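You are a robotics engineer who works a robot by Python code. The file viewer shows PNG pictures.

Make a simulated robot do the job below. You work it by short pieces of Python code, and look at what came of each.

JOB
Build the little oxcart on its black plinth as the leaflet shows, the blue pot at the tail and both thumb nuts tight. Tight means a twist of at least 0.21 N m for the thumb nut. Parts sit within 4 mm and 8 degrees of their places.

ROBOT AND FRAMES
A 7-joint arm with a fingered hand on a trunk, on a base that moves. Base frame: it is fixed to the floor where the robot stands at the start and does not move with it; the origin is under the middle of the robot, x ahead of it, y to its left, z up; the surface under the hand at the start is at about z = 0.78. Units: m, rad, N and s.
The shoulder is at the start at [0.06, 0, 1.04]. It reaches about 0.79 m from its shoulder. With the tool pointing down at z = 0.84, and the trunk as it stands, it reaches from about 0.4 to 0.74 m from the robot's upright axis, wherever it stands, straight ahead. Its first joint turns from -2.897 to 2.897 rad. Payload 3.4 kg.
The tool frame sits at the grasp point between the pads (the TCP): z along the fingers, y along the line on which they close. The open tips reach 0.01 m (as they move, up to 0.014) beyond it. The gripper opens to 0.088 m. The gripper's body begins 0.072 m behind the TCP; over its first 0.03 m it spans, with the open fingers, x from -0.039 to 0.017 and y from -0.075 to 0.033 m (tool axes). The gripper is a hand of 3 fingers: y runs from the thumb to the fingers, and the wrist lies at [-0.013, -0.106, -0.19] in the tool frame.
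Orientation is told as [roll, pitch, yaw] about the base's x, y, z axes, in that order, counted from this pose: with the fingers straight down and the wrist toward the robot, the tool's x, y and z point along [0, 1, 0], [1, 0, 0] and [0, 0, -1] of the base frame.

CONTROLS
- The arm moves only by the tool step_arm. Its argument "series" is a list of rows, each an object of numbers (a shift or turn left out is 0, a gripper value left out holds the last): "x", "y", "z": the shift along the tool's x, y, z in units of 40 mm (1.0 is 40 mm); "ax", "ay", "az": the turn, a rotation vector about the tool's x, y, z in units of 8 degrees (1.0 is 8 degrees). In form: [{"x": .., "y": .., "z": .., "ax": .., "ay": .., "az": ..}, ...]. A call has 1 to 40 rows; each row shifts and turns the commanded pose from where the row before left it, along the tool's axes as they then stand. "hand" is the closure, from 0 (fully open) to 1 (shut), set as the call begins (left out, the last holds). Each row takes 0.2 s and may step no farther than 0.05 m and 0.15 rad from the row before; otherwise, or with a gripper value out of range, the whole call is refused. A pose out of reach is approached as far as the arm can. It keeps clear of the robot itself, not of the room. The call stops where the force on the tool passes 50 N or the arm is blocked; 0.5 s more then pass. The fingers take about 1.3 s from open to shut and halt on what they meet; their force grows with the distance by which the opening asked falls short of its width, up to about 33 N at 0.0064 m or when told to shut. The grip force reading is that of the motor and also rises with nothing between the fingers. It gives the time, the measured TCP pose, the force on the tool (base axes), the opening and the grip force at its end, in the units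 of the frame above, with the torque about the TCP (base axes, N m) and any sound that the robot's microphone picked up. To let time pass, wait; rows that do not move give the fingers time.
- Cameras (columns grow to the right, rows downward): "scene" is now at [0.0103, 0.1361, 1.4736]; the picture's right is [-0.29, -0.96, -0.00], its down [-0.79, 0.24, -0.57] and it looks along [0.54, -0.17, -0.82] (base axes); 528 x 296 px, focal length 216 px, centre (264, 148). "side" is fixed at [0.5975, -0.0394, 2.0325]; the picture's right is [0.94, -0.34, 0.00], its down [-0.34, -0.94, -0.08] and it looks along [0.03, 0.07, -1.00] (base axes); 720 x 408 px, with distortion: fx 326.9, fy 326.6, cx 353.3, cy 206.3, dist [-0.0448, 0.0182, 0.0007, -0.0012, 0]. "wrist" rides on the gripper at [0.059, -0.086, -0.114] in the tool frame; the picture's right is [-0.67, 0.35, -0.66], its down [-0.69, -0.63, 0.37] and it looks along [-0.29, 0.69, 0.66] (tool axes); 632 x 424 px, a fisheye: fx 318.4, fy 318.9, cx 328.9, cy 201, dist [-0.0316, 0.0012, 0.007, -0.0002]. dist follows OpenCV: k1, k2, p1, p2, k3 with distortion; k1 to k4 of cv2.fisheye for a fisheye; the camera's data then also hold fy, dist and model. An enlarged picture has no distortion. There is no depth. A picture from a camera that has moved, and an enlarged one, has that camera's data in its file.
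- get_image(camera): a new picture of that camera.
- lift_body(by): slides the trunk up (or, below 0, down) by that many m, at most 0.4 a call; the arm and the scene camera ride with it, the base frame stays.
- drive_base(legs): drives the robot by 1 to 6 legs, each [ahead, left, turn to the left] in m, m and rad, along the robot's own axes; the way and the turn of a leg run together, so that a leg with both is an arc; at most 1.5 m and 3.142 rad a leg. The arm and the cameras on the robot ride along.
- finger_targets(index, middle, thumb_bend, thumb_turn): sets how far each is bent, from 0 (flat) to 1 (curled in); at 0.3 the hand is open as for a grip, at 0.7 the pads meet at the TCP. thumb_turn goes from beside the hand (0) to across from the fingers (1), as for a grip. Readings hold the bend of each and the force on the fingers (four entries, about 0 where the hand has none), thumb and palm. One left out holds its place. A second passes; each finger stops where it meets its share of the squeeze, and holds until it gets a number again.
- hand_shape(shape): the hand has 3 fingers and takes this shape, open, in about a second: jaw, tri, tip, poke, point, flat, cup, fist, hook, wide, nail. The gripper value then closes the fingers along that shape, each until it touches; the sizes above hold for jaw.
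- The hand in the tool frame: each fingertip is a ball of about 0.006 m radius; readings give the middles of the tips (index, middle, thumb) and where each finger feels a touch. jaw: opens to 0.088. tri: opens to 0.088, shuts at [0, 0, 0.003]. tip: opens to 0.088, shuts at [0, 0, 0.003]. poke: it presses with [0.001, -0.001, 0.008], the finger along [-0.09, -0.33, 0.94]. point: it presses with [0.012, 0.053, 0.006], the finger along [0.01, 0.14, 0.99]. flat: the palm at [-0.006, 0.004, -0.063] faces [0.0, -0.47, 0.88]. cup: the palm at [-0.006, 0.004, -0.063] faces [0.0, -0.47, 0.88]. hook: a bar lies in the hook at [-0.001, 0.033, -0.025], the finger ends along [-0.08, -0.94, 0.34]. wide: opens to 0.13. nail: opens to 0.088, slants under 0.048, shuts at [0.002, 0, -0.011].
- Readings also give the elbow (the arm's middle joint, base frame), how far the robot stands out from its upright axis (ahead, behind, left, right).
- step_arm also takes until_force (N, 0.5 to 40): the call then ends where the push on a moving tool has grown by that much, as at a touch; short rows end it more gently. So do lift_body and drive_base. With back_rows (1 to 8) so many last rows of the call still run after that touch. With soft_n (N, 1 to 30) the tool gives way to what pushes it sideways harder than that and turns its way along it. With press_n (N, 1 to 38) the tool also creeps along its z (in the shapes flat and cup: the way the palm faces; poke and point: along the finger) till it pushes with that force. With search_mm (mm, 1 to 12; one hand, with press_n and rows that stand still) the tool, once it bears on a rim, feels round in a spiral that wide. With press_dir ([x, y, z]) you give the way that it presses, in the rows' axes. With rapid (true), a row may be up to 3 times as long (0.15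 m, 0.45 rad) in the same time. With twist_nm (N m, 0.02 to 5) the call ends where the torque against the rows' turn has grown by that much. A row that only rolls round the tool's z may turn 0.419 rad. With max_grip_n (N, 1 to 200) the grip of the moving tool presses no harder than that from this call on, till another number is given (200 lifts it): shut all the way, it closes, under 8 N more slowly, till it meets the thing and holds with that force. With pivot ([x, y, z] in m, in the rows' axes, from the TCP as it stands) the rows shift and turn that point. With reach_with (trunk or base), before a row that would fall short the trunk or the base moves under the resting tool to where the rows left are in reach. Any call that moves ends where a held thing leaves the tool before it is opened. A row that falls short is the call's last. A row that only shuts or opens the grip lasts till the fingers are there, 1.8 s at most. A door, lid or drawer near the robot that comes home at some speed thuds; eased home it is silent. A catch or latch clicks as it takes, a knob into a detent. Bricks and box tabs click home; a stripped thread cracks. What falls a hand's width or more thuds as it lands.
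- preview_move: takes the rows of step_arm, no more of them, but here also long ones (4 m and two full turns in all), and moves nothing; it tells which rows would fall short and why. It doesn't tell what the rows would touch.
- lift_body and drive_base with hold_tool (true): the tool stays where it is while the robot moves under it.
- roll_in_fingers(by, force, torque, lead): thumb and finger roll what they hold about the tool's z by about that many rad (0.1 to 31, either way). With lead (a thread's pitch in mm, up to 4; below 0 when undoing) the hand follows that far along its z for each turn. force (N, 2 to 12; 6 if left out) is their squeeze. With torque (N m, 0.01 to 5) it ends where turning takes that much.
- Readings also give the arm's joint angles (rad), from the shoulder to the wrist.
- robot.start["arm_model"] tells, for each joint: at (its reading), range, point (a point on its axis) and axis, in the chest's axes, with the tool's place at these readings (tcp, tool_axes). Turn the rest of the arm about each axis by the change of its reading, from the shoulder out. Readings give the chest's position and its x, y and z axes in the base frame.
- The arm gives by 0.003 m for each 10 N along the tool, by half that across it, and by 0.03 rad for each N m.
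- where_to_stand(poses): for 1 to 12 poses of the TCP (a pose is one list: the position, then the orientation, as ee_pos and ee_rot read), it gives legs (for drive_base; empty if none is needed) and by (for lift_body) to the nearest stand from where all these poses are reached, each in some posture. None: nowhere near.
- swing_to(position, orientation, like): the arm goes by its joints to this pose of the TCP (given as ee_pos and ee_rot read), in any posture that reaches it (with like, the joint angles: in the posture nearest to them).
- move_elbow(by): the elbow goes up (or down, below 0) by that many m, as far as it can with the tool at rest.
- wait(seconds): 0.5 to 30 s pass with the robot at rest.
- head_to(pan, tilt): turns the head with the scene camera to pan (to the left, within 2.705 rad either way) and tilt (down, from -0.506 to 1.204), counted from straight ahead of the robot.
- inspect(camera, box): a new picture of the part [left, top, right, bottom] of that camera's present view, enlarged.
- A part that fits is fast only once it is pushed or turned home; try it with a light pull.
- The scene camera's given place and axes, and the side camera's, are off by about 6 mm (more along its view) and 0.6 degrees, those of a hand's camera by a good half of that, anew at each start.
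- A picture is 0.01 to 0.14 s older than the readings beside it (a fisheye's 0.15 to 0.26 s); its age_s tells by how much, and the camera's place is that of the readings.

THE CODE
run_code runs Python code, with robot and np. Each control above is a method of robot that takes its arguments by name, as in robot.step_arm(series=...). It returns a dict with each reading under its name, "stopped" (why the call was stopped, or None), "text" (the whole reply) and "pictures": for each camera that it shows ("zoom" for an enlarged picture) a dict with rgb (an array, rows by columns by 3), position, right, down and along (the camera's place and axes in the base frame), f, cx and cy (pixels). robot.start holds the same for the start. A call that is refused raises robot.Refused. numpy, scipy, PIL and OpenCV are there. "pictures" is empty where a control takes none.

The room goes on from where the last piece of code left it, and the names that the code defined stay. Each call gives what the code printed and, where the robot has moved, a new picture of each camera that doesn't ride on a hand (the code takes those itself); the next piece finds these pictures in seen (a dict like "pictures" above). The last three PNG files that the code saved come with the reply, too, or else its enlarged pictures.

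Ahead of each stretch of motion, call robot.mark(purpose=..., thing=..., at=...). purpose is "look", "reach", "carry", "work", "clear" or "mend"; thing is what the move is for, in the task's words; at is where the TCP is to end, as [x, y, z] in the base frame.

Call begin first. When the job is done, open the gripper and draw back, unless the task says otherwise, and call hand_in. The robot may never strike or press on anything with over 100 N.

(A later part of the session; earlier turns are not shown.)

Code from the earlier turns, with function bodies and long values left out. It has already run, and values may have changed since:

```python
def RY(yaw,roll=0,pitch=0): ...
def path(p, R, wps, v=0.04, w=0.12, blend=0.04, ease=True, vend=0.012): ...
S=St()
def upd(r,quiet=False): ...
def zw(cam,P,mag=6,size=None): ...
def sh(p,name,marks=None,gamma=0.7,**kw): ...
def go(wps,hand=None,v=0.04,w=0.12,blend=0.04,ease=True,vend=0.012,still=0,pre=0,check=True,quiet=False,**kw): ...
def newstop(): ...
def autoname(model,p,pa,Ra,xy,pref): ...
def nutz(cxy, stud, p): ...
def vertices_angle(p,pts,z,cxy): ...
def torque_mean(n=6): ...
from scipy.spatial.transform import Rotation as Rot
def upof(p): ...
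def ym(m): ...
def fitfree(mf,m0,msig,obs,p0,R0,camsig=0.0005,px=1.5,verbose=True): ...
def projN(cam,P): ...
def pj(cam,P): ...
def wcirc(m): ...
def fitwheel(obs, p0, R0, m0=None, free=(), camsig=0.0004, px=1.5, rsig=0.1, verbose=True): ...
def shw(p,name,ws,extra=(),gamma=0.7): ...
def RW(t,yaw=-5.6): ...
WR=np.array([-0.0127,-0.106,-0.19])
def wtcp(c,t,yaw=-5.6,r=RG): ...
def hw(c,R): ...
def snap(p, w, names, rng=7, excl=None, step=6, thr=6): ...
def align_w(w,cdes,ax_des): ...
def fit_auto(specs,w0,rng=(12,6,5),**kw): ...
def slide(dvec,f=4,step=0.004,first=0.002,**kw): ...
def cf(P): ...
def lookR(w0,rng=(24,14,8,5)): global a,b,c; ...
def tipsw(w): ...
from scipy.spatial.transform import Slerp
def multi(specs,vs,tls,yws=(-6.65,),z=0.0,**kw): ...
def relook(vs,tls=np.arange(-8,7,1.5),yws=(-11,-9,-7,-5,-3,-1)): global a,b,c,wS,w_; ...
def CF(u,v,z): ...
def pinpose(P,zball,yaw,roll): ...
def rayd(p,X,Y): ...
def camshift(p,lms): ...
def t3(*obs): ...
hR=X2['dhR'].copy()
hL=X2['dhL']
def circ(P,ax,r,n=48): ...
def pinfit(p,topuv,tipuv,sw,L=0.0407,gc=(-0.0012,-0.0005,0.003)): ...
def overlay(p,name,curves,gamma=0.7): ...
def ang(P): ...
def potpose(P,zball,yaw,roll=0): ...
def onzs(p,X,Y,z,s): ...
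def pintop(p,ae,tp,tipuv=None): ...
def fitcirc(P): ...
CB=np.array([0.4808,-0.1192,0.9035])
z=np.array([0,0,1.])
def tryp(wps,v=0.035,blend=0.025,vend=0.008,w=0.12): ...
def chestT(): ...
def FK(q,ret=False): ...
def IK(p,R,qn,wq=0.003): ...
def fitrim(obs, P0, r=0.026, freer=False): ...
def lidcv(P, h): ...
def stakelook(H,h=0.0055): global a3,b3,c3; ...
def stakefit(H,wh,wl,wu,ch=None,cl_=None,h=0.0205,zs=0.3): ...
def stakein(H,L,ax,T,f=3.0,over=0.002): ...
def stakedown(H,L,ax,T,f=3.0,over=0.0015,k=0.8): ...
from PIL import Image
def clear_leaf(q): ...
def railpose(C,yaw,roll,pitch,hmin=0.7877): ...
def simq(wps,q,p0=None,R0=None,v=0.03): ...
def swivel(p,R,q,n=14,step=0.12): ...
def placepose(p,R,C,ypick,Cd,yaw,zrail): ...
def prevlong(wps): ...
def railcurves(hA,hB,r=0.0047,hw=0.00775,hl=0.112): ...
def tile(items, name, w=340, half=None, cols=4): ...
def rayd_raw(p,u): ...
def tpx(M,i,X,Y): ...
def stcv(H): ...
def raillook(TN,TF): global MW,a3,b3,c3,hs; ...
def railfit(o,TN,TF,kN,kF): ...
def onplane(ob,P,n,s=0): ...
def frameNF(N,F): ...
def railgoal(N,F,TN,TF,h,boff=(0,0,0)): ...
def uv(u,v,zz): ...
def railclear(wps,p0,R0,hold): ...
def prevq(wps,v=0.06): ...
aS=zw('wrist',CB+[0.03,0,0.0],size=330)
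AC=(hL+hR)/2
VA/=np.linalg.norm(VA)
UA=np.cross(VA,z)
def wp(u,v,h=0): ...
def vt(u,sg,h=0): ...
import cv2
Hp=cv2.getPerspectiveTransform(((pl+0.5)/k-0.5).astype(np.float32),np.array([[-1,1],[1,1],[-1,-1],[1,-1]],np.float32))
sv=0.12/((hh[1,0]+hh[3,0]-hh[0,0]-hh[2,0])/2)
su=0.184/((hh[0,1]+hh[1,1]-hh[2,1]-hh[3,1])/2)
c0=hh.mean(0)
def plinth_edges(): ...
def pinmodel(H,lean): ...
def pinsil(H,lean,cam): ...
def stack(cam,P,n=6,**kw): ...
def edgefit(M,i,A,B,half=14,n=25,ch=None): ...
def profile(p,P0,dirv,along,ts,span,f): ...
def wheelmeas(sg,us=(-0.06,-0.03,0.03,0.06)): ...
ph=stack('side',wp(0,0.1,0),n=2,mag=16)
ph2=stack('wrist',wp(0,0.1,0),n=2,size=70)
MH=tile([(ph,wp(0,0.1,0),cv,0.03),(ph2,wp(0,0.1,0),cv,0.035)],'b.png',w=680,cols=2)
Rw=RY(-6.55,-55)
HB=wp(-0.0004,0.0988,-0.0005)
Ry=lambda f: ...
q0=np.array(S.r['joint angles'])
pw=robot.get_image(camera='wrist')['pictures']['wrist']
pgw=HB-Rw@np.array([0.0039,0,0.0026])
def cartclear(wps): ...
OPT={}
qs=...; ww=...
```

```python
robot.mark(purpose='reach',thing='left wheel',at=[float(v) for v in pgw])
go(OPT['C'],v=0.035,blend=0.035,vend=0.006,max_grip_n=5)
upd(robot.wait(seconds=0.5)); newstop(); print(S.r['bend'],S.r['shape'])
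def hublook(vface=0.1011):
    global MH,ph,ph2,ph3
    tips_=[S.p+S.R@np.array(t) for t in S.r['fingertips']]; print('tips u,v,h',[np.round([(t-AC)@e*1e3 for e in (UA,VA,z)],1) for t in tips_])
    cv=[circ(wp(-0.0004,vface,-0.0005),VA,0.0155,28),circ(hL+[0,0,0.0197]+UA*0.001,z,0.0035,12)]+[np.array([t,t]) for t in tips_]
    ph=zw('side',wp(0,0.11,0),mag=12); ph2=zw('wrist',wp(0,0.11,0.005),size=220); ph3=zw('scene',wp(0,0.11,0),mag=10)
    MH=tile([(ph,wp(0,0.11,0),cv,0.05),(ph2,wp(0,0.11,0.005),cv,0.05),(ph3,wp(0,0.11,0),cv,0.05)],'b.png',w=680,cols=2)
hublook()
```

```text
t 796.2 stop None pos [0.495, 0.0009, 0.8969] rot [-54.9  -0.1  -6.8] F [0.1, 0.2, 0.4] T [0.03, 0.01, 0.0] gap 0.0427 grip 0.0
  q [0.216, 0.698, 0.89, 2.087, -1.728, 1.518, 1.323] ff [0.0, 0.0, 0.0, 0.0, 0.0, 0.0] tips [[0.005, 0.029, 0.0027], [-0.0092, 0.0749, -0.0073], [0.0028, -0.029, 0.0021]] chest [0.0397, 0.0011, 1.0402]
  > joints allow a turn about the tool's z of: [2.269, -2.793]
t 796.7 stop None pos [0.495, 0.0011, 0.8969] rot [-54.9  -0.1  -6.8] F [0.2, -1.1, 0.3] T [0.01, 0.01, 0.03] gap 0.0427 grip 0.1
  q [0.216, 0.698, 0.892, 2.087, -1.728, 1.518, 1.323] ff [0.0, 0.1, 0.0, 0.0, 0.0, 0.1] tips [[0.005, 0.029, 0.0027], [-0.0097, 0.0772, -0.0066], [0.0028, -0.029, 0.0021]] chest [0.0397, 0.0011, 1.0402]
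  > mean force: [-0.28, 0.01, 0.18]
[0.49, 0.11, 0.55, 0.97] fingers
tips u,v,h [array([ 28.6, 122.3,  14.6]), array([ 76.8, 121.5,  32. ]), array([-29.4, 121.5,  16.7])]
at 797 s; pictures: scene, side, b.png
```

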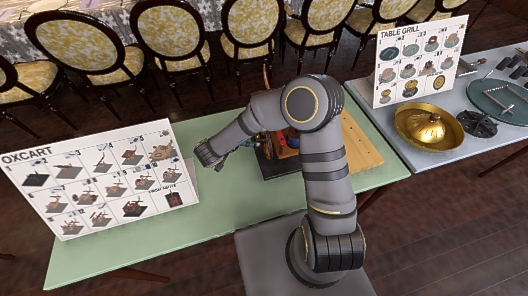

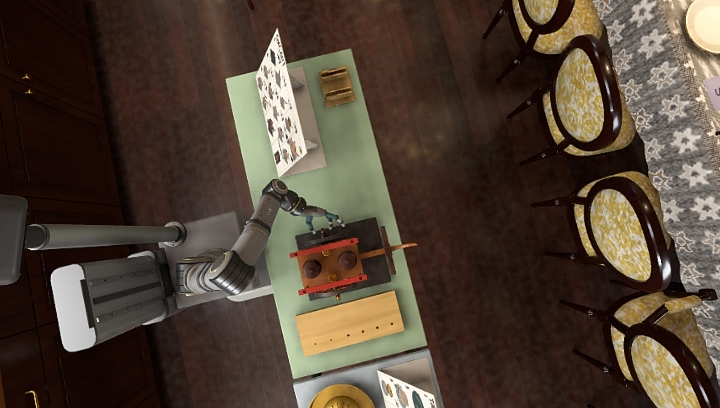

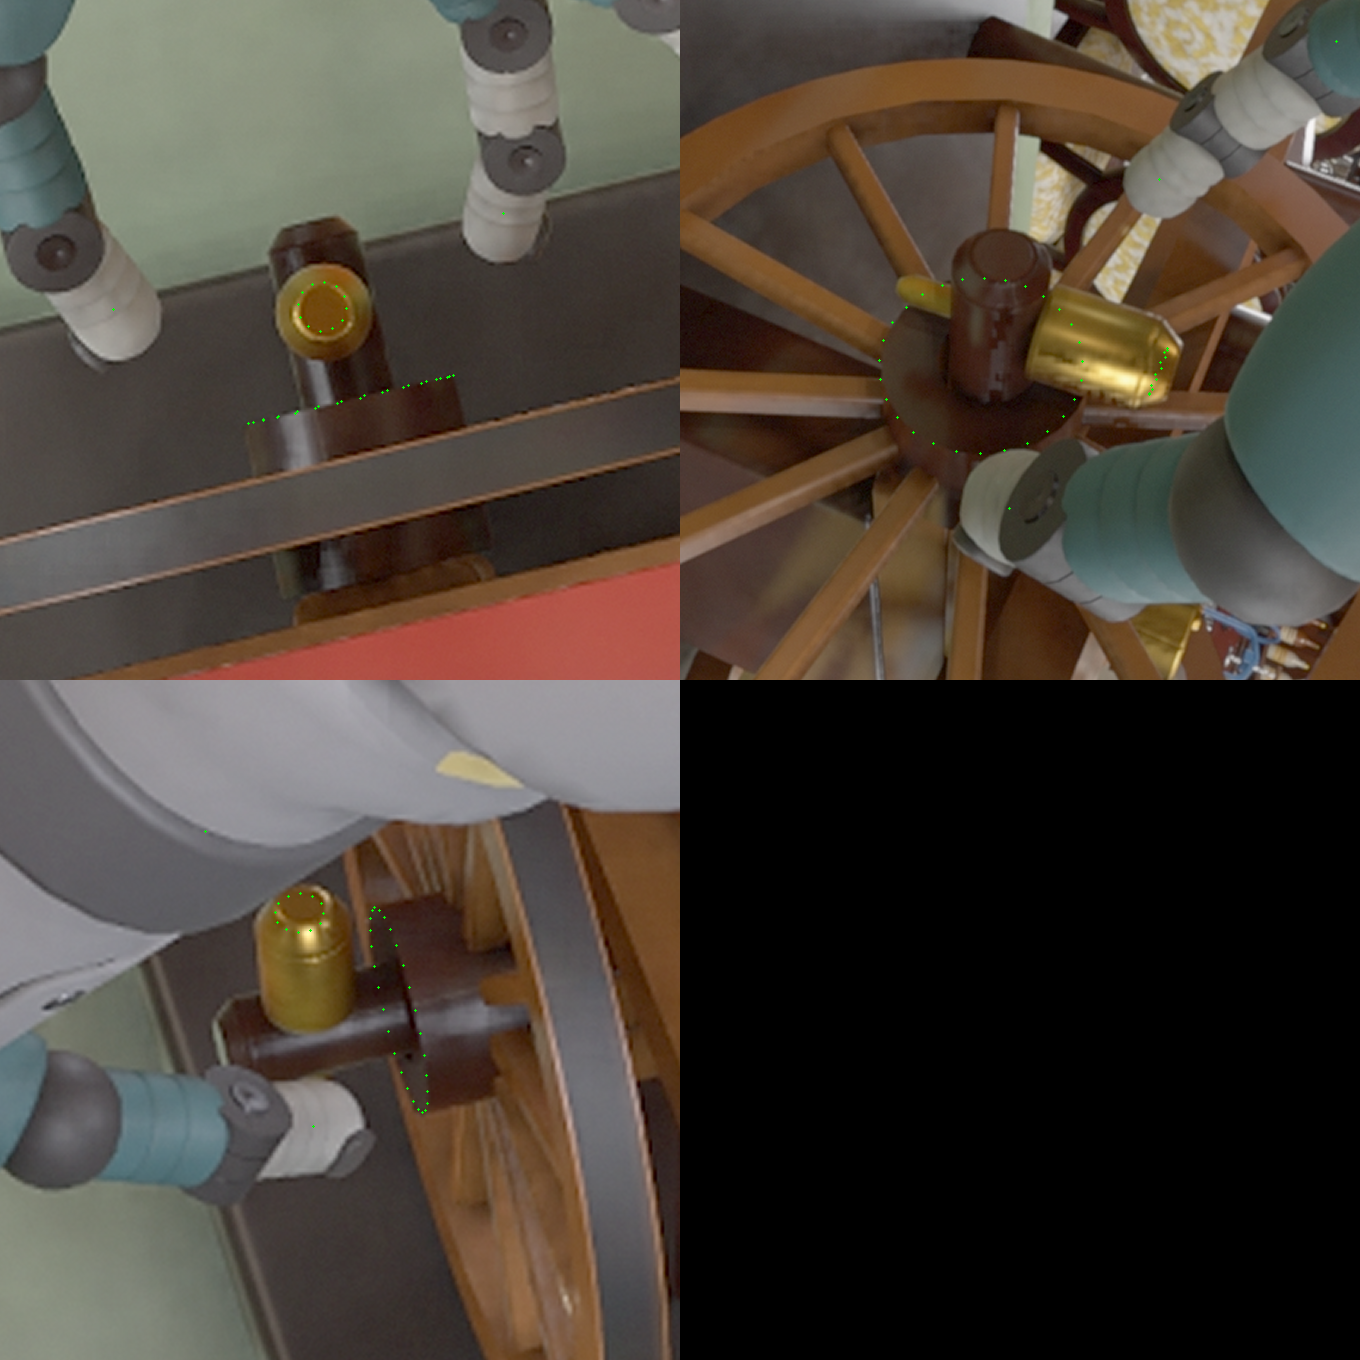

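```python
slide(Rw[:,2]*0.0275,f=1.5,step=0.005,first=0.004)
upd(robot.wait(seconds=0.5)); newstop(); hublook()
```

```text
t 798.3 stop None pos [0.4913, -0.0222, 0.8802] rot [-54.9  -0.1  -6.9] F [-0.5, 0.1, -0.6] T [-0.01, 0.0, 0.01] gap 0.0427 grip 0.2
  q [0.253, 0.7, 0.85, 2.136, -1.778, 1.473, 1.363] ff [0.0, 0.0, 0.0, 0.0, 0.0, 0.1] tips [[0.005, 0.029, 0.0027], [-0.0084, 0.0764, -0.0072], [0.0028, -0.029, 0.0021]] chest [0.0397, 0.001, 1.0402]
  > joints allow a turn about the tool's z of: [2.793, -3.491]
cmd [ 0.4914 -0.0223  0.8814] [ 12.6831  61.8692 101.1867]
slid 0.027 of 0.0275
t 798.8 stop None pos [0.4912, -0.0222, 0.8801] rot [-54.9  -0.1  -6.8] F [-1.2, -0.9, 1.0] T [0.0, 0.01, 0.03] gap 0.0427 grip 0.0
  q [0.253, 0.7, 0.85, 2.138, -1.78, 1.473, 1.363] ff [0.0, 0.0, 0.1, 0.0, 0.0, 0.1] tips [[0.005, 0.029, 0.0027], [-0.0084, 0.0764, -0.0072], [0.0028, -0.029, 0.0021]] chest [0.0397, 0.001, 1.0402]
  > mean force: [0.34, 0.05, 0.1]
tips u,v,h [array([28. , 99.8, -0.2]), array([ 75.4, 100.2,  16.5]), array([-30. ,  99. ,   1.9])]
at 799 s; pictures: scene, side, b.png
```

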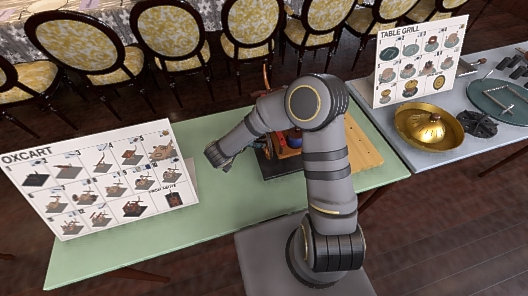

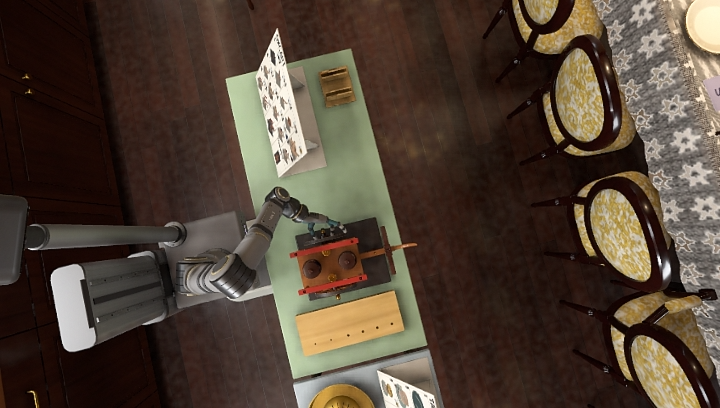

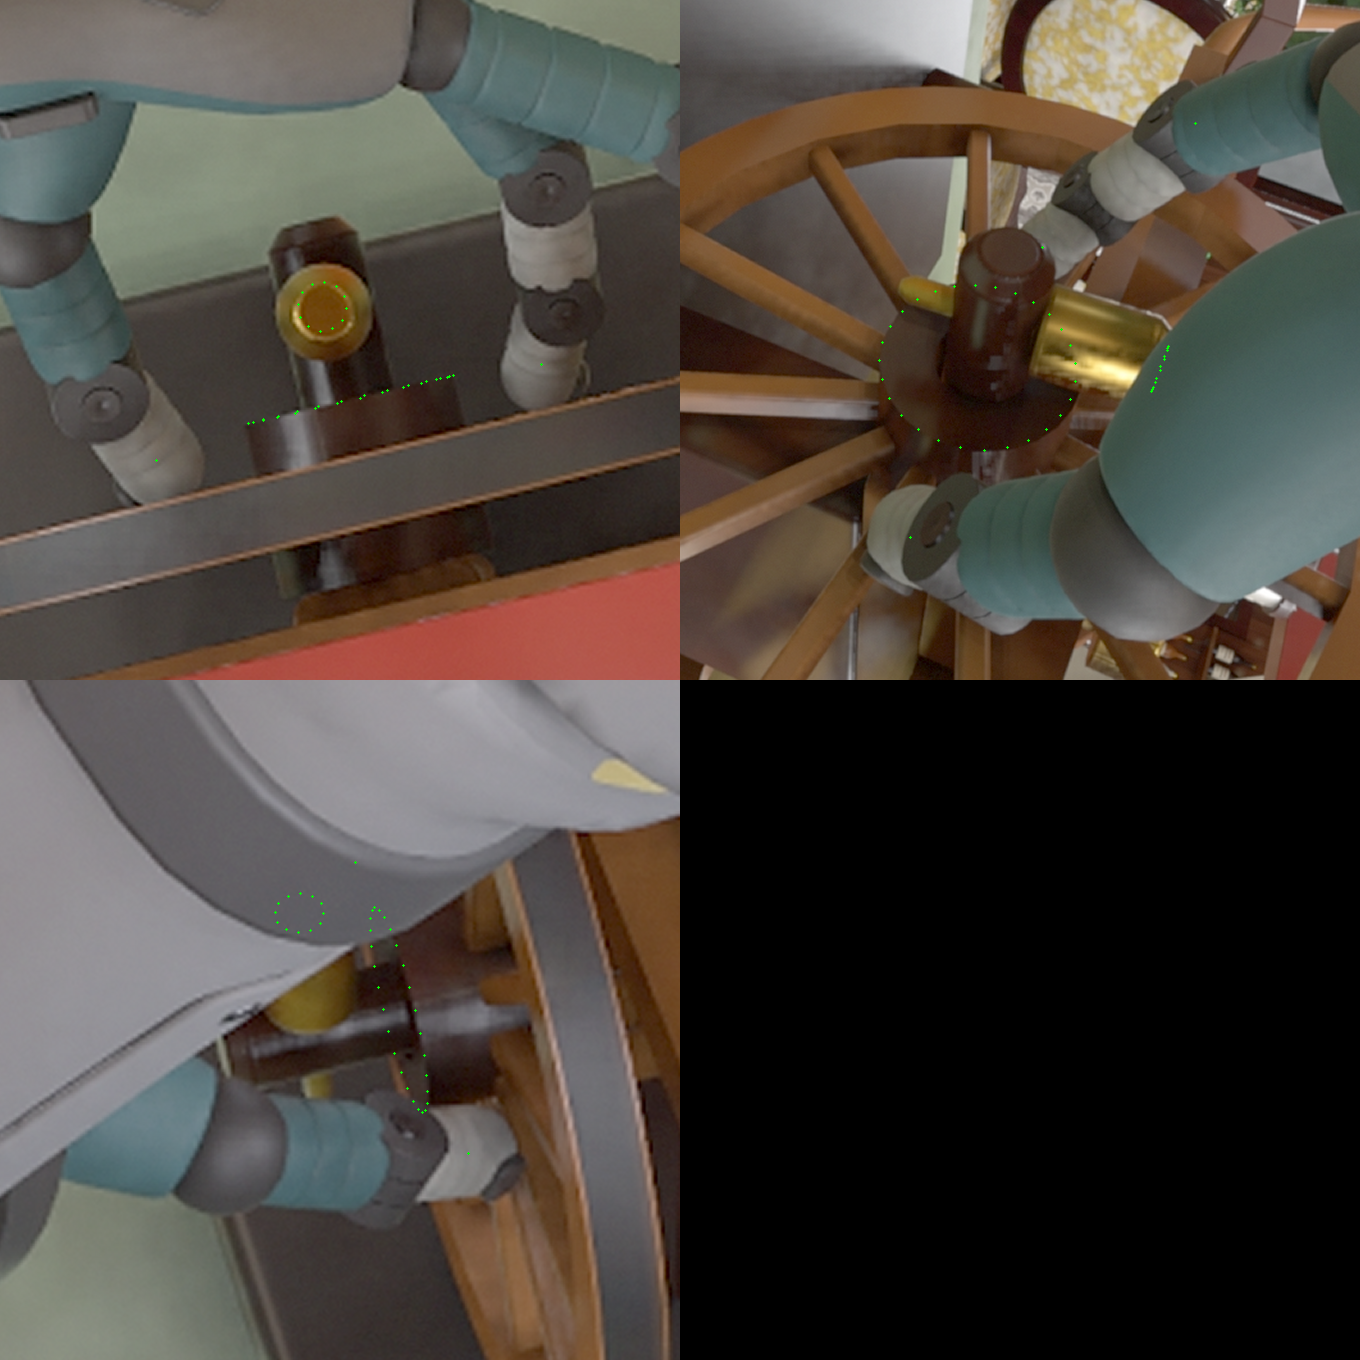

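```python
robot.mark(purpose='work',thing='left wheel',at=[float(v) for v in S.p+VA*0.003])
upd(robot.finger_targets(index=0.61,thumb_bend=0.61)); print(S.r['bend'])
upd(robot.wait(seconds=1.0)); print(S.r['bend']); newstop(); hublook()
```

```text
t 800.2 stop None pos [0.4909, -0.0225, 0.88] rot [-54.9  -0.1  -6.9] F [-0.1, 0.8, 0.0] T [0.01, -0.02, -0.02] gap 0.0248 grip 2.1
  q [0.253, 0.7, 0.85, 2.138, -1.78, 1.473, 1.365] ff [2.0, 0.1, 0.1, 0.0, 2.2, 0.1] tips [[0.0054, 0.0197, 0.004], [-0.0084, 0.0764, -0.0072], [0.0037, -0.0186, 0.0032]] chest [0.0396, 0.001, 1.0402]
  > mean force: [0.02, 0.15, -0.05]
  > touch: [[0.0052, 0.0159, 0.0028], -, [0.0046, -0.0153, 0.005]]
[0.56, 0.11, 0.49, 0.98]
t 801.2 stop None pos [0.4909, -0.0224, 0.88] rot [-54.9  -0.1  -6.9] F [0.1, 0.2, 0.2] T [0.0, -0.01, -0.02] gap 0.0244 grip 2.4
  q [0.253, 0.7, 0.85, 2.138, -1.778, 1.475, 1.365] ff [2.2, 0.1, 0.0, 0.0, 3.3, 0.0] tips [[0.0054, 0.0197, 0.004], [-0.0084, 0.0764, -0.0072], [0.0037, -0.0186, 0.0032]] chest [0.0396, 0.0011, 1.0402]
  > mean force: [0.13, 0.15, 0.19]
  > touch: [[0.0049, 0.0157, 0.0036], -, [0.0049, -0.0161, 0.0041]]
[0.57, 0.11, 0.46, 0.98]
tips u,v,h [array([18.8, 98.9, -1.3]), array([ 75.4, 100.2,  16.5]), array([-19.6,  98.6,   0.6])]
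at 801 s; pictures: scene, side, b.png
```

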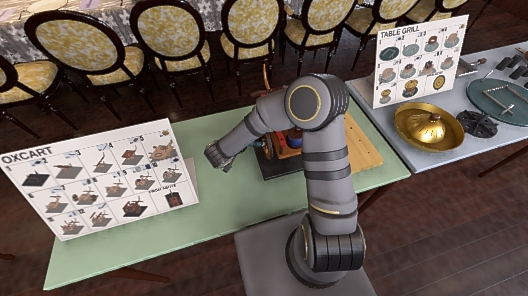

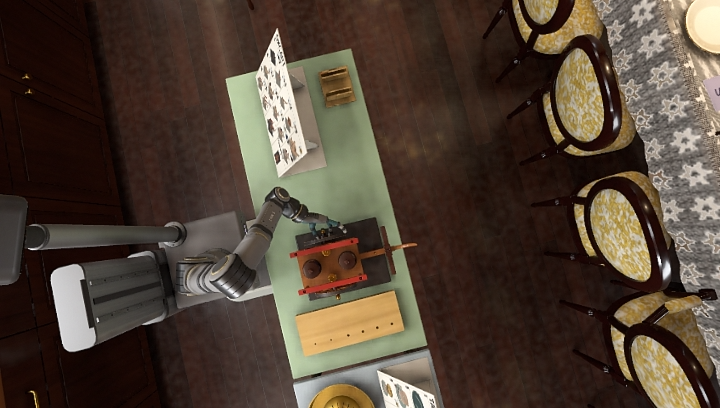

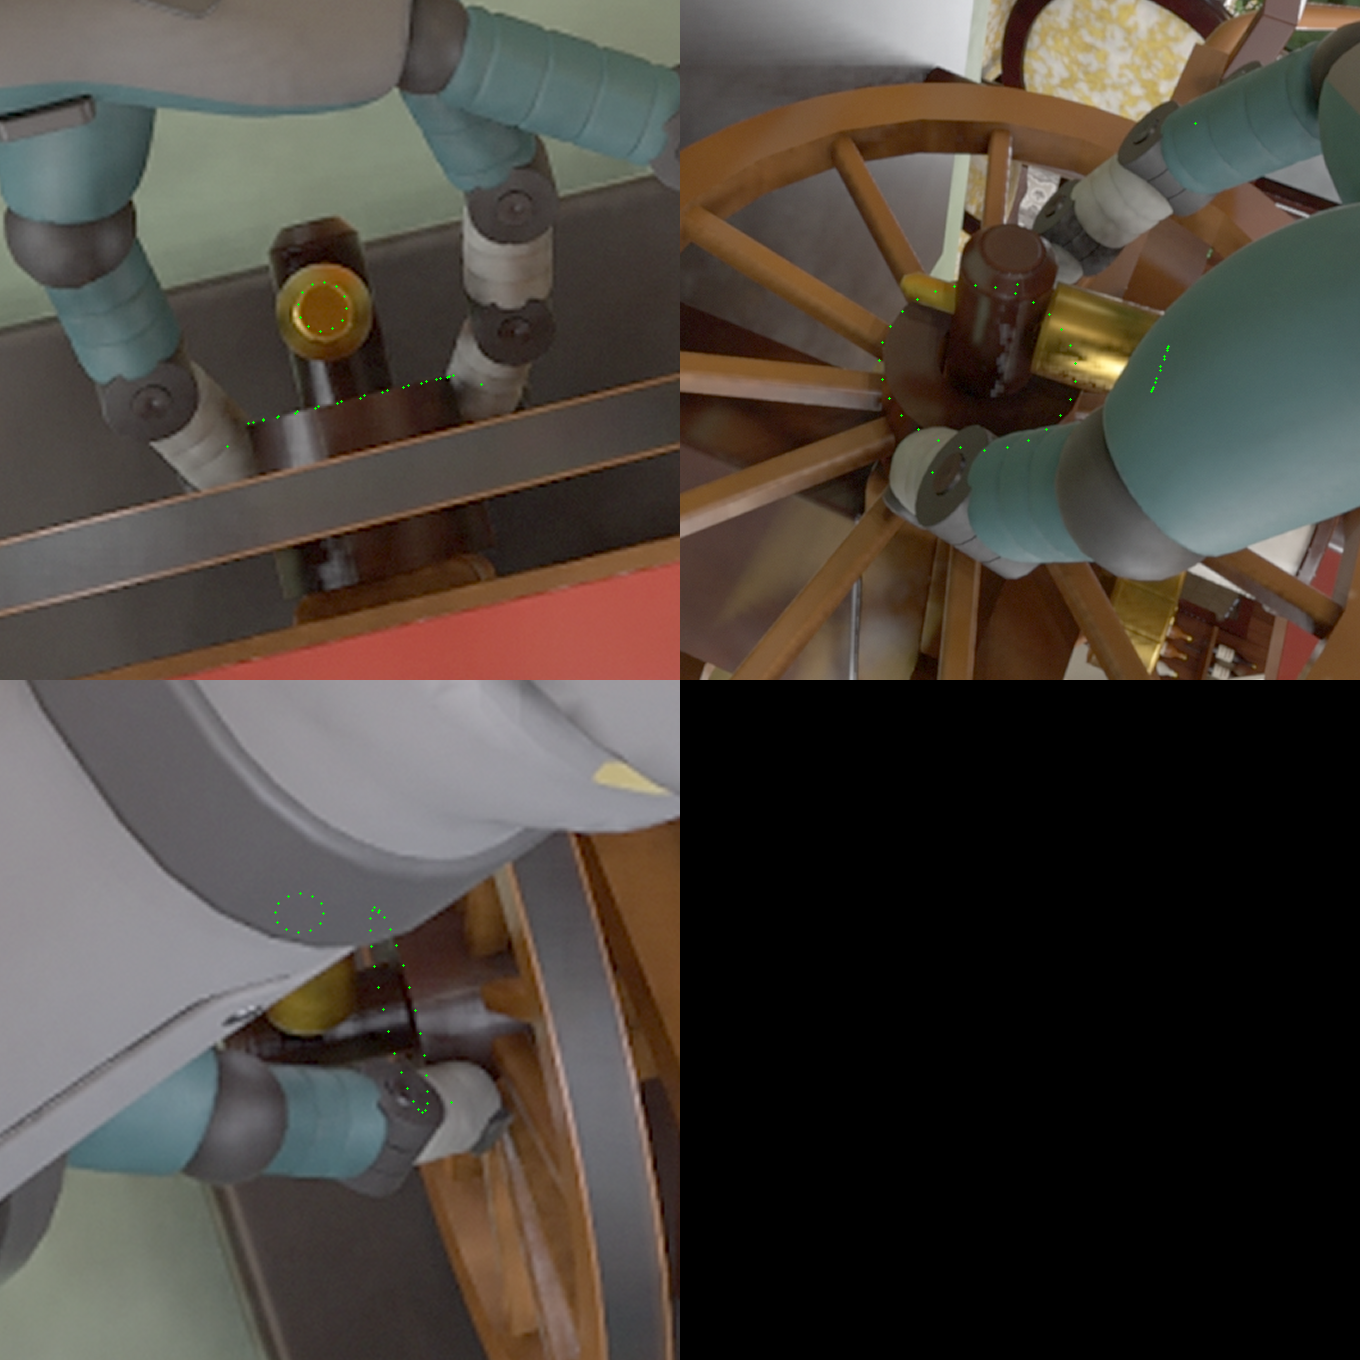

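```python
slide(VA*0.0028,f=3.0,step=0.001,first=0.0008)
upd(robot.wait(seconds=0.5)); newstop(); hublook(0.1039); print(wheelmeas(1,us=(-0.06,-0.03,0.0,0.03,0.06)))
```

```text
t 802.2 stop None pos [0.4911, -0.02, 0.8803] rot [-54.9  -0.1  -6.9] F [-1.2, -0.7, 0.6] T [-0.03, 0.01, -0.04] gap 0.0245 grip 2.4
  q [0.244, 0.705, 0.85, 2.133, -1.777, 1.48, 1.365] ff [2.2, 0.0, 0.1, 0.0, 2.3, 0.1] tips [[0.0054, 0.0197, 0.004], [-0.0084, 0.0764, -0.0072], [0.0037, -0.0186, 0.0032]] chest [0.0396, 0.0009, 1.0402]
  > touch: [[0.0055, 0.0159, 0.0034], -, [0.0049, -0.0145, 0.0038]]
  > joints allow a turn about the tool's z of: [2.618, -3.491]
cmd [ 0.4917 -0.0195  0.8816] [ 12.7165  61.8625 101.2135]
slid 0.0029 of 0.0028
t 802.7 stop None pos [0.4911, -0.0199, 0.8803] rot [-54.9  -0.1  -6.9] F [0.1, -0.1, 0.4] T [-0.01, -0.01, -0.01] gap 0.0245 grip 2.1
  q [0.244, 0.705, 0.85, 2.133, -1.777, 1.48, 1.365] ff [2.0, 0.1, 0.1, 0.0, 2.3, 0.1] tips [[0.0054, 0.0197, 0.004], [-0.0084, 0.0764, -0.0072], [0.0037, -0.0186, 0.0032]] chest [0.0396, 0.0009, 1.0402]
  > mean force: [-0.62, -0.93, 0.6]
  > touch: [[0.0058, 0.0167, 0.0033], -, [0.0057, -0.0135, 0.0041]]
tips u,v,h [array([ 18.8, 101.8,  -1.1]), array([ 75.5, 103.1,  16.6]), array([-19.5, 101.4,   0.7])]
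[(-0.06, array([85.1, 94.6])), (-0.03, array([85.2, 94.8])), (0.0, array([85.5, 95. ])), (0.03, array([85.7, 95. ])), (0.06, array([85.9, 95.4]))]
at 803 s; pictures: scene, side, b.png
```

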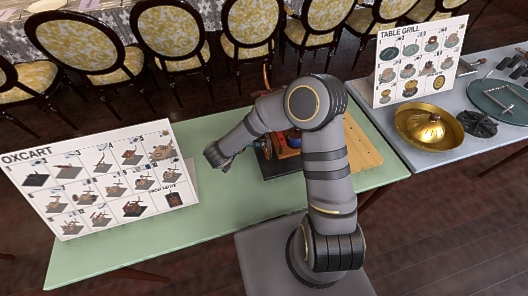

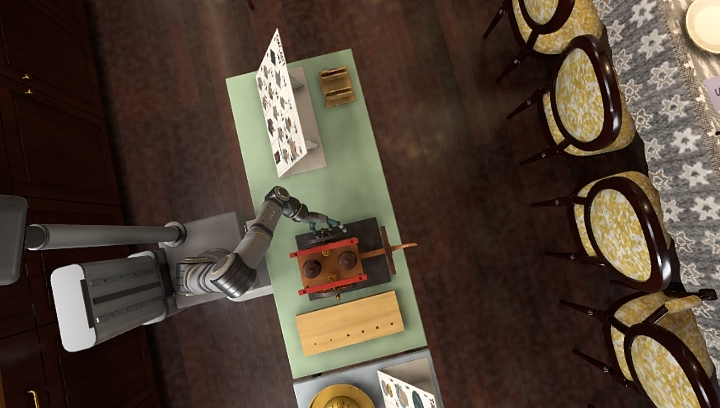

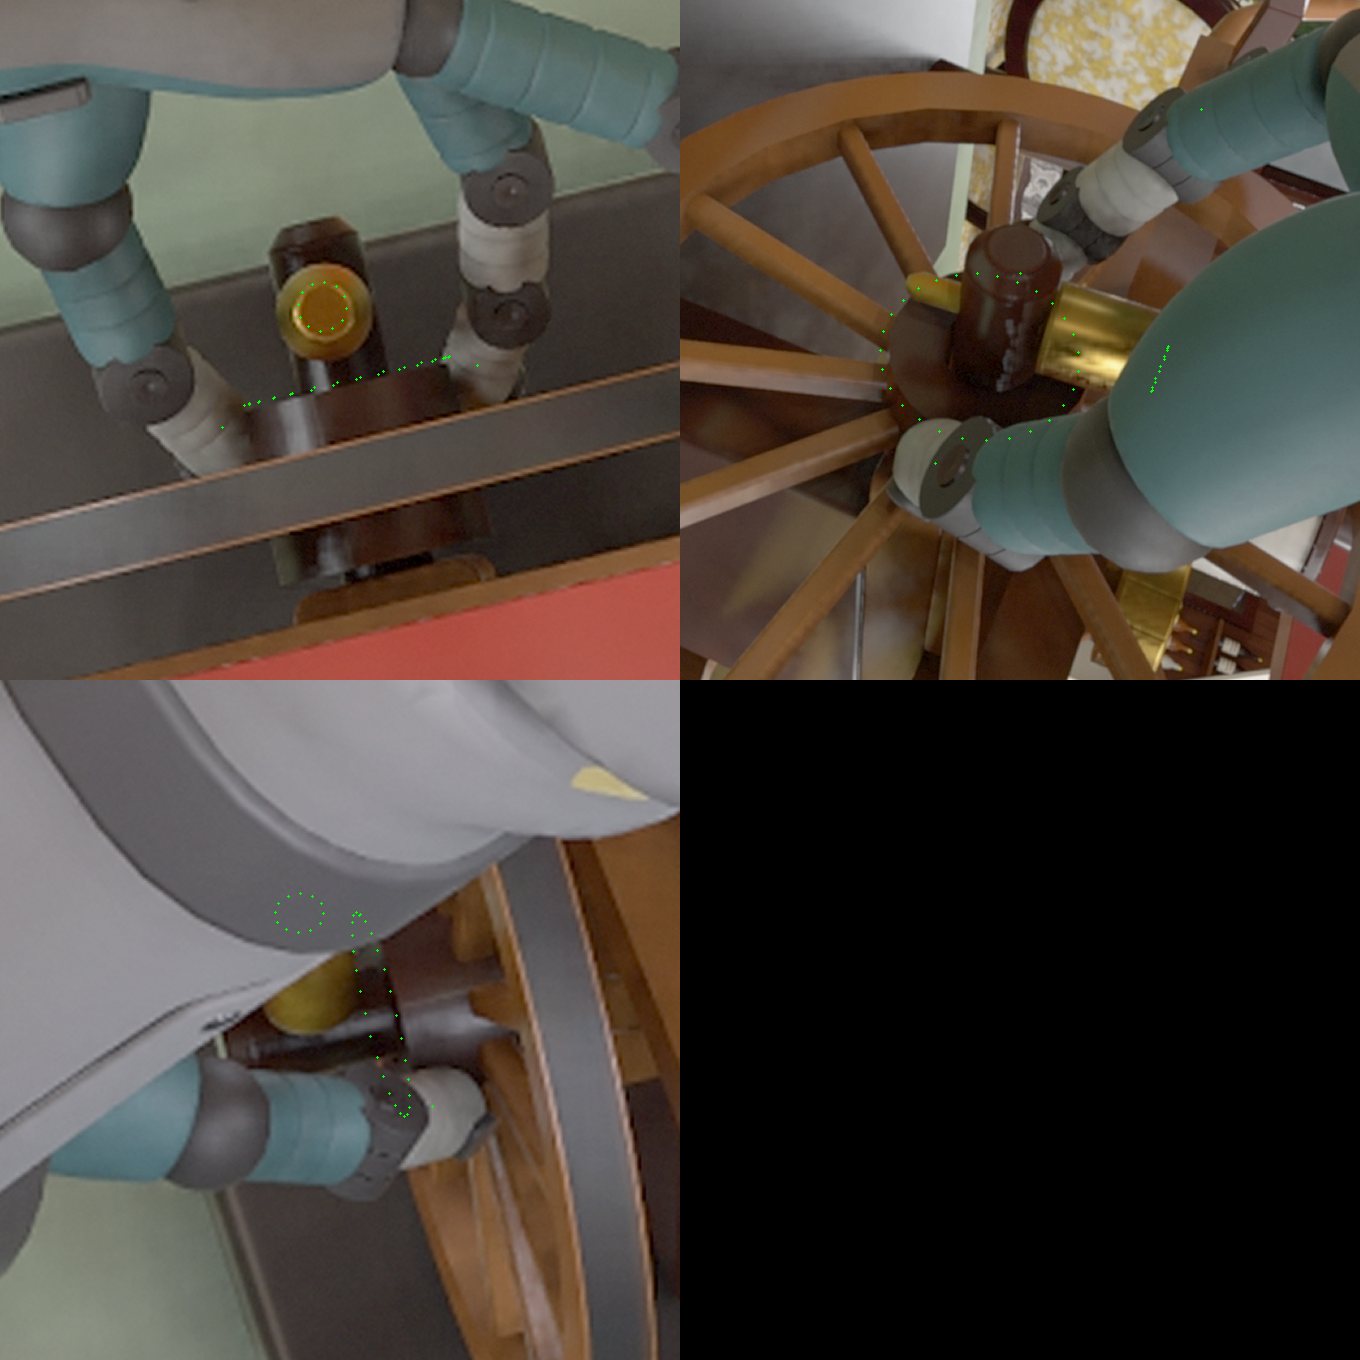

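```python
pend=wp(-0.06,0.19,0.2)
robot.mark(purpose='clear',thing='left wheel',at=[float(v) for v in pend])
upd(robot.finger_targets(index=0.47,thumb_bend=0.47))
if S.r['finger_gap']<0.038: upd(robot.wait(seconds=1.0))
print(S.r['bend'],S.r['fingertips'])
assert S.r['fingertips'][0][1]>0.026 and S.r['fingertips'][2][1]<-0.026
wb=[(S.p-Rw[:,2]*0.06,None),(wp(-0.03,0.165,0.11),RY(-6.55,-40)),(pend,RY(-6.55,-15))]
qs=simq(wb,np.array(S.r['joint angles'])); cl=[clear_leaf(a)[0] for a,_ in qs]; mc={k:float(min(c[k] for c in cl)) for k in cl[0]}; print(mc,cartclear(wb))
assert min(mc.values())>0.03
go(wb,v=0.035,blend=0.03,vend=0.007)
upd(robot.hand_shape(shape='jaw'))
upd(robot.wait(seconds=2.0)); newstop()
cS=zw('scene',CB+[0.03,0,0.02],mag=3.6); bS=zw('side',CB+[0.07,0,0.03],mag=4.0)
sh(cS,'c.png'); sh(bS,'b.png')
print('left',wheelmeas(1)); print('right',wheelmeas(-1))
ps_=zw('side',hR+[0,0,0.01],mag=24); pl_=zw('side',hL+[0,0,0.01],mag=24)
tile([(ps_,hR+[0,0,0.01],pinmodel(hR+[0,-0.0006,0],5),0.013),(pl_,hL+[0,0,0.01],pinmodel(hL+[0,-0.0006,0],0),0.013)],'a.png',w=450,cols=2);
```

```text
t 804.0 stop None pos [0.4912, -0.0197, 0.8802] rot [-54.9  -0.1  -6.8] F [0.5, 0.2, 0.4] T [0.02, 0.01, 0.05] gap 0.0469 grip 0.1
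  q [0.244, 0.705, 0.85, 2.133, -1.777, 1.48, 1.365] ff [0.0, 0.1, 0.0, 0.0, 0.1, 0.0] tips [[0.005, 0.0296, 0.004], [-0.0089, 0.0806, -0.0091], [0.0027, -0.0313, 0.0021]] chest [0.0397, 0.001, 1.0402]
  > mean force: [-0.22, 0.01, -0.08]
[0.48, 0.08, 0.49, 0.98] [[0.005, 0.0296, 0.004], [-0.0089, 0.0806, -0.0091], [0.0027, -0.0313, 0.0021]]
{'fore': 0.08, 'hand': 0.085, 'cam': 0.063, 'fing': 0.123} 0.017
t 806.7 stop None pos [0.4419, 0.0751, 1.078] rot [-14.8  -0.1  -6.4] F [0.9, -0.2, 0.3] T [-0.02, 0.0, 0.01] gap 0.05 grip 0.1
  q [1.269, 0.602, 2.19, 2.075, -1.175, 1.388, 1.11] ff [0.0, 0.1, 0.0, 0.1, 0.0, 0.0] tips [[0.0042, 0.0313, 0.0032], [-0.0087, 0.0823, -0.0117], [0.0021, -0.0336, 0.0024]] chest [0.04, 0.0017, 1.0421]
  > joints allow a turn about the tool's z of: [2.094, -2.618]
t 807.6 stop None pos [0.442, 0.0751, 1.0777] rot [-14.8  -0.1  -6.4] F [-0.5, -0.2, 0.2] T [0.01, 0.02, -0.01] gap 0.0802 grip 0.0
  q [1.269, 0.6, 2.189, 2.075, -1.175, 1.388, 1.108] ff [0.1, 0.1, 0.1, 0.1, 0.1, 0.0] tips [[0.0045, 0.0495, 0.002], [-0.0093, 0.0506, 0.003], [-0.0006, -0.0499, 0.0008]] chest [0.04, 0.0018, 1.0421]
t 810.1 stop None pos [0.442, 0.0751, 1.0777] rot [-14.8  -0.1  -6.4] F [0.4, -0.8, 0.2] T [0.01, 0.02, -0.01] gap 0.0806 grip 0.1
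  q [1.269, 0.6, 2.189, 2.075, -1.175, 1.388, 1.108] ff [0.0, 0.0, 0.1, 0.0, 0.0, 0.0] tips [[0.0045, 0.0495, 0.002], [-0.0083, 0.0504, 0.0044], [-0.0006, -0.0499, 0.0008]] chest [0.04, 0.0018, 1.0421]
  > mean force: [0.09, -0.1, -0.09]
left [(-0.06, array([85.1, 94.6])), (-0.03, array([85.2, 94.7])), (0.03, array([85.5, 94.9])), (0.06, array([85.6, 95.1]))]
right [(-0.06, array([84. , 93.9])), (-0.03, array([80.7, 93.9])), (0.03, array([80.8, 93.7])), (0.06, array([83.6, 93.7]))]
at 820 s; pictures: scene, side, c.png, b.png, a.png
```

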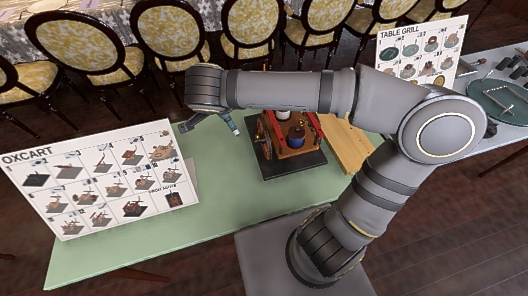

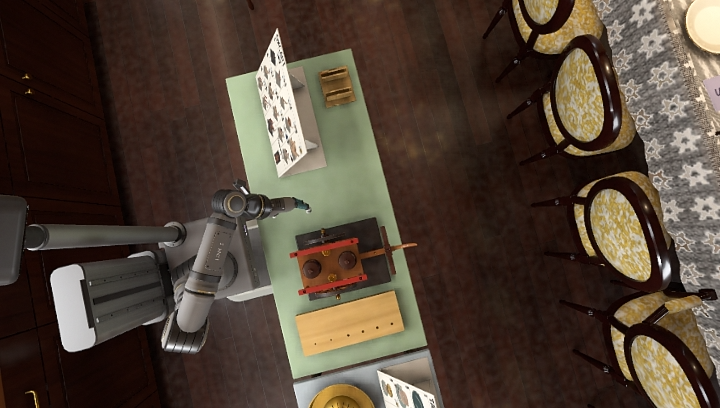

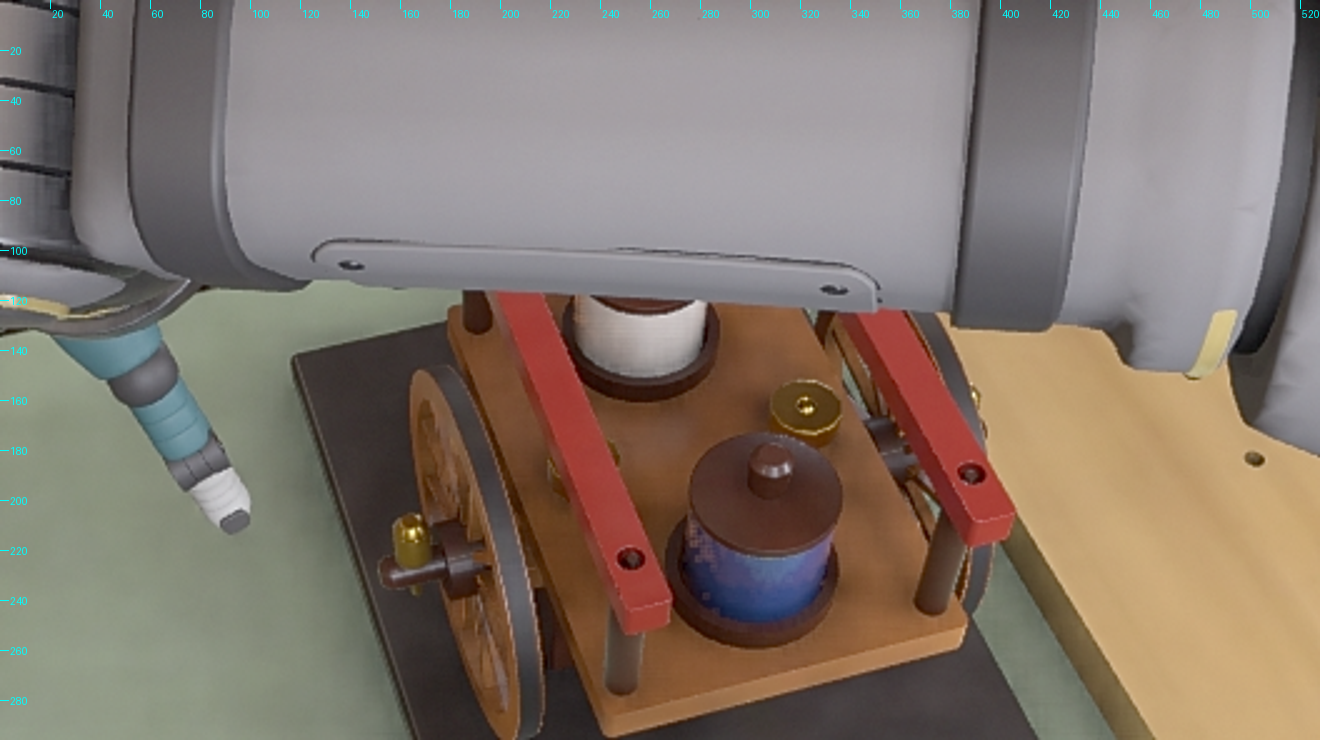

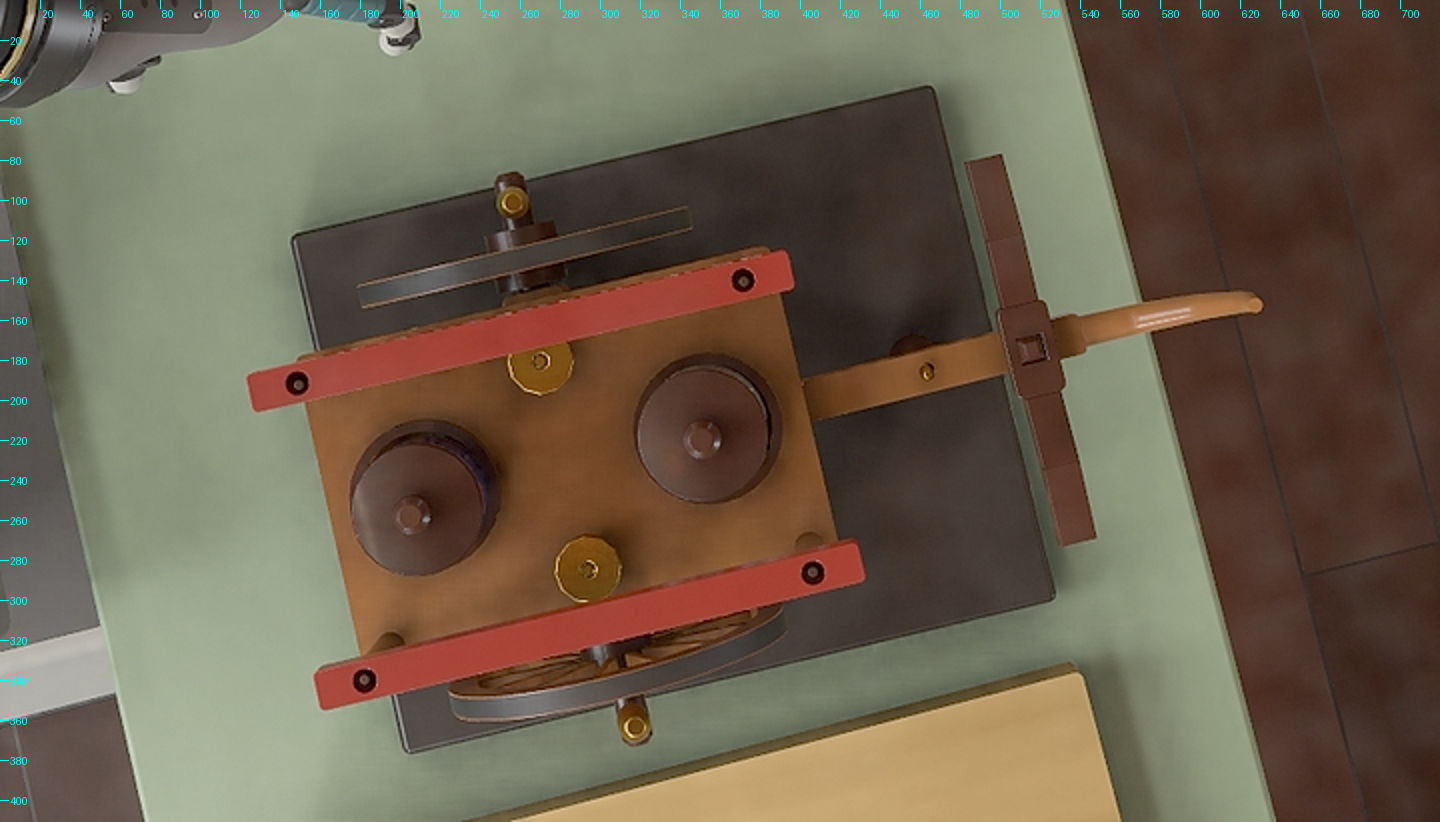

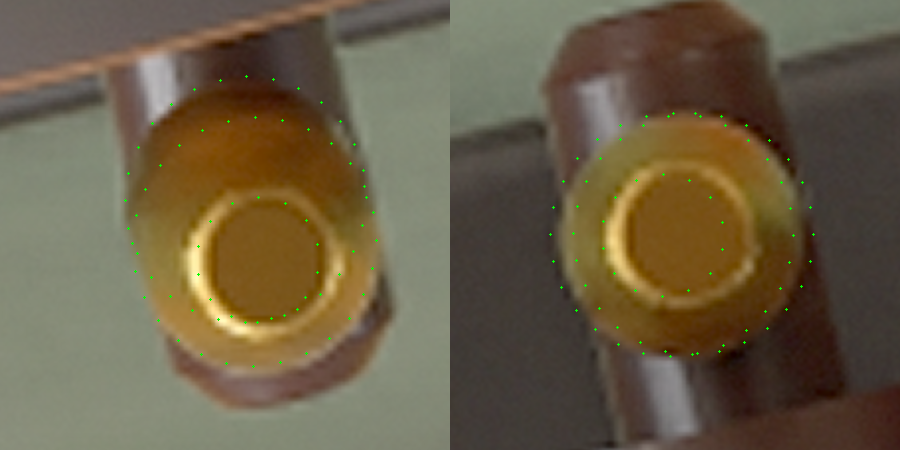

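```python
upd(robot.wait(seconds=3.0))
A1=zw('scene',wp(0,0.09,0),mag=6); B1=zw('side',CB+[0.07,0,0.03],mag=4.0)
upd(robot.wait(seconds=4.0))
A2=zw('scene',wp(0,0.09,0),mag=6); B2=zw('side',CB+[0.07,0,0.03],mag=4.0)
from scipy.ndimage import gaussian_filter
for a,b in ((A1,A2),(B1,B2)):
    x=gaussian_filter(a['rgb'].astype(float).mean(2),1.2); y=gaussian_filter(b['rgb'].astype(float).mean(2),1.2); y*=x.mean()/y.mean(); print('max diff',round(abs(x-y).max(),1))
Image.fromarray(np.vstack([A1['rgb'],A2['rgb']])).resize((1056,1184),Image.LANCZOS).save('a.png')
upA=upof(aS); Y,e=t3((bS,1030,349),(aS,531,437)); print('yoke peg',np.round([(Y-AC)@UA*1e3,(Y-AC)@VA*1e3-0.95,Y[2]*1e3],1),e)
print('leaflet yoke u',(cv2.perspectiveTransform(((np.array([[566,209.]])+0.5)/(1300/528)-0.5)[None],Hp)[0][0]-c0)*[sv,su]*1e3)
```

```text
t 825.0 stop None pos [0.442, 0.0751, 1.0777] rot [-14.8  -0.1  -6.4] F [0.4, -0.5, 0.3] T [0.02, 0.03, 0.03] gap 0.0806 grip 0.1
  q [1.269, 0.6, 2.189, 2.075, -1.175, 1.388, 1.108] ff [0.1, 0.0, 0.0, 0.0, 0.0, 0.0] tips [[0.0045, 0.0495, 0.002], [-0.0083, 0.0504, 0.0044], [-0.0006, -0.0499, 0.0008]] chest [0.04, 0.0018, 1.0421]
  > mean force: [-0.03, -0.01, -0.01]
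t 830.8 stop None pos [0.442, 0.0751, 1.0777] rot [-14.8  -0.1  -6.4] F [-0.4, -1.1, 0.3] T [-0.01, 0.02, 0.03] gap 0.0806 grip 0.0
  q [1.269, 0.6, 2.189, 2.075, -1.175, 1.388, 1.108] ff [0.0, 0.0, 0.0, 0.1, 0.0, 0.0] tips [[0.0045, 0.0495, 0.002], [-0.0083, 0.0504, 0.0044], [-0.0006, -0.0499, 0.0008]] chest [0.04, 0.0018, 1.0421]
  > mean force: [-0.05, 0.09, -0.16]
max diff 6.9
max diff 6.3
yoke peg [204.6   1.4 906.6] [0.42 0.42]
leaflet yoke u [ -1.8158 204.9242]
at 832 s; pictures: scene, side, a.png
```

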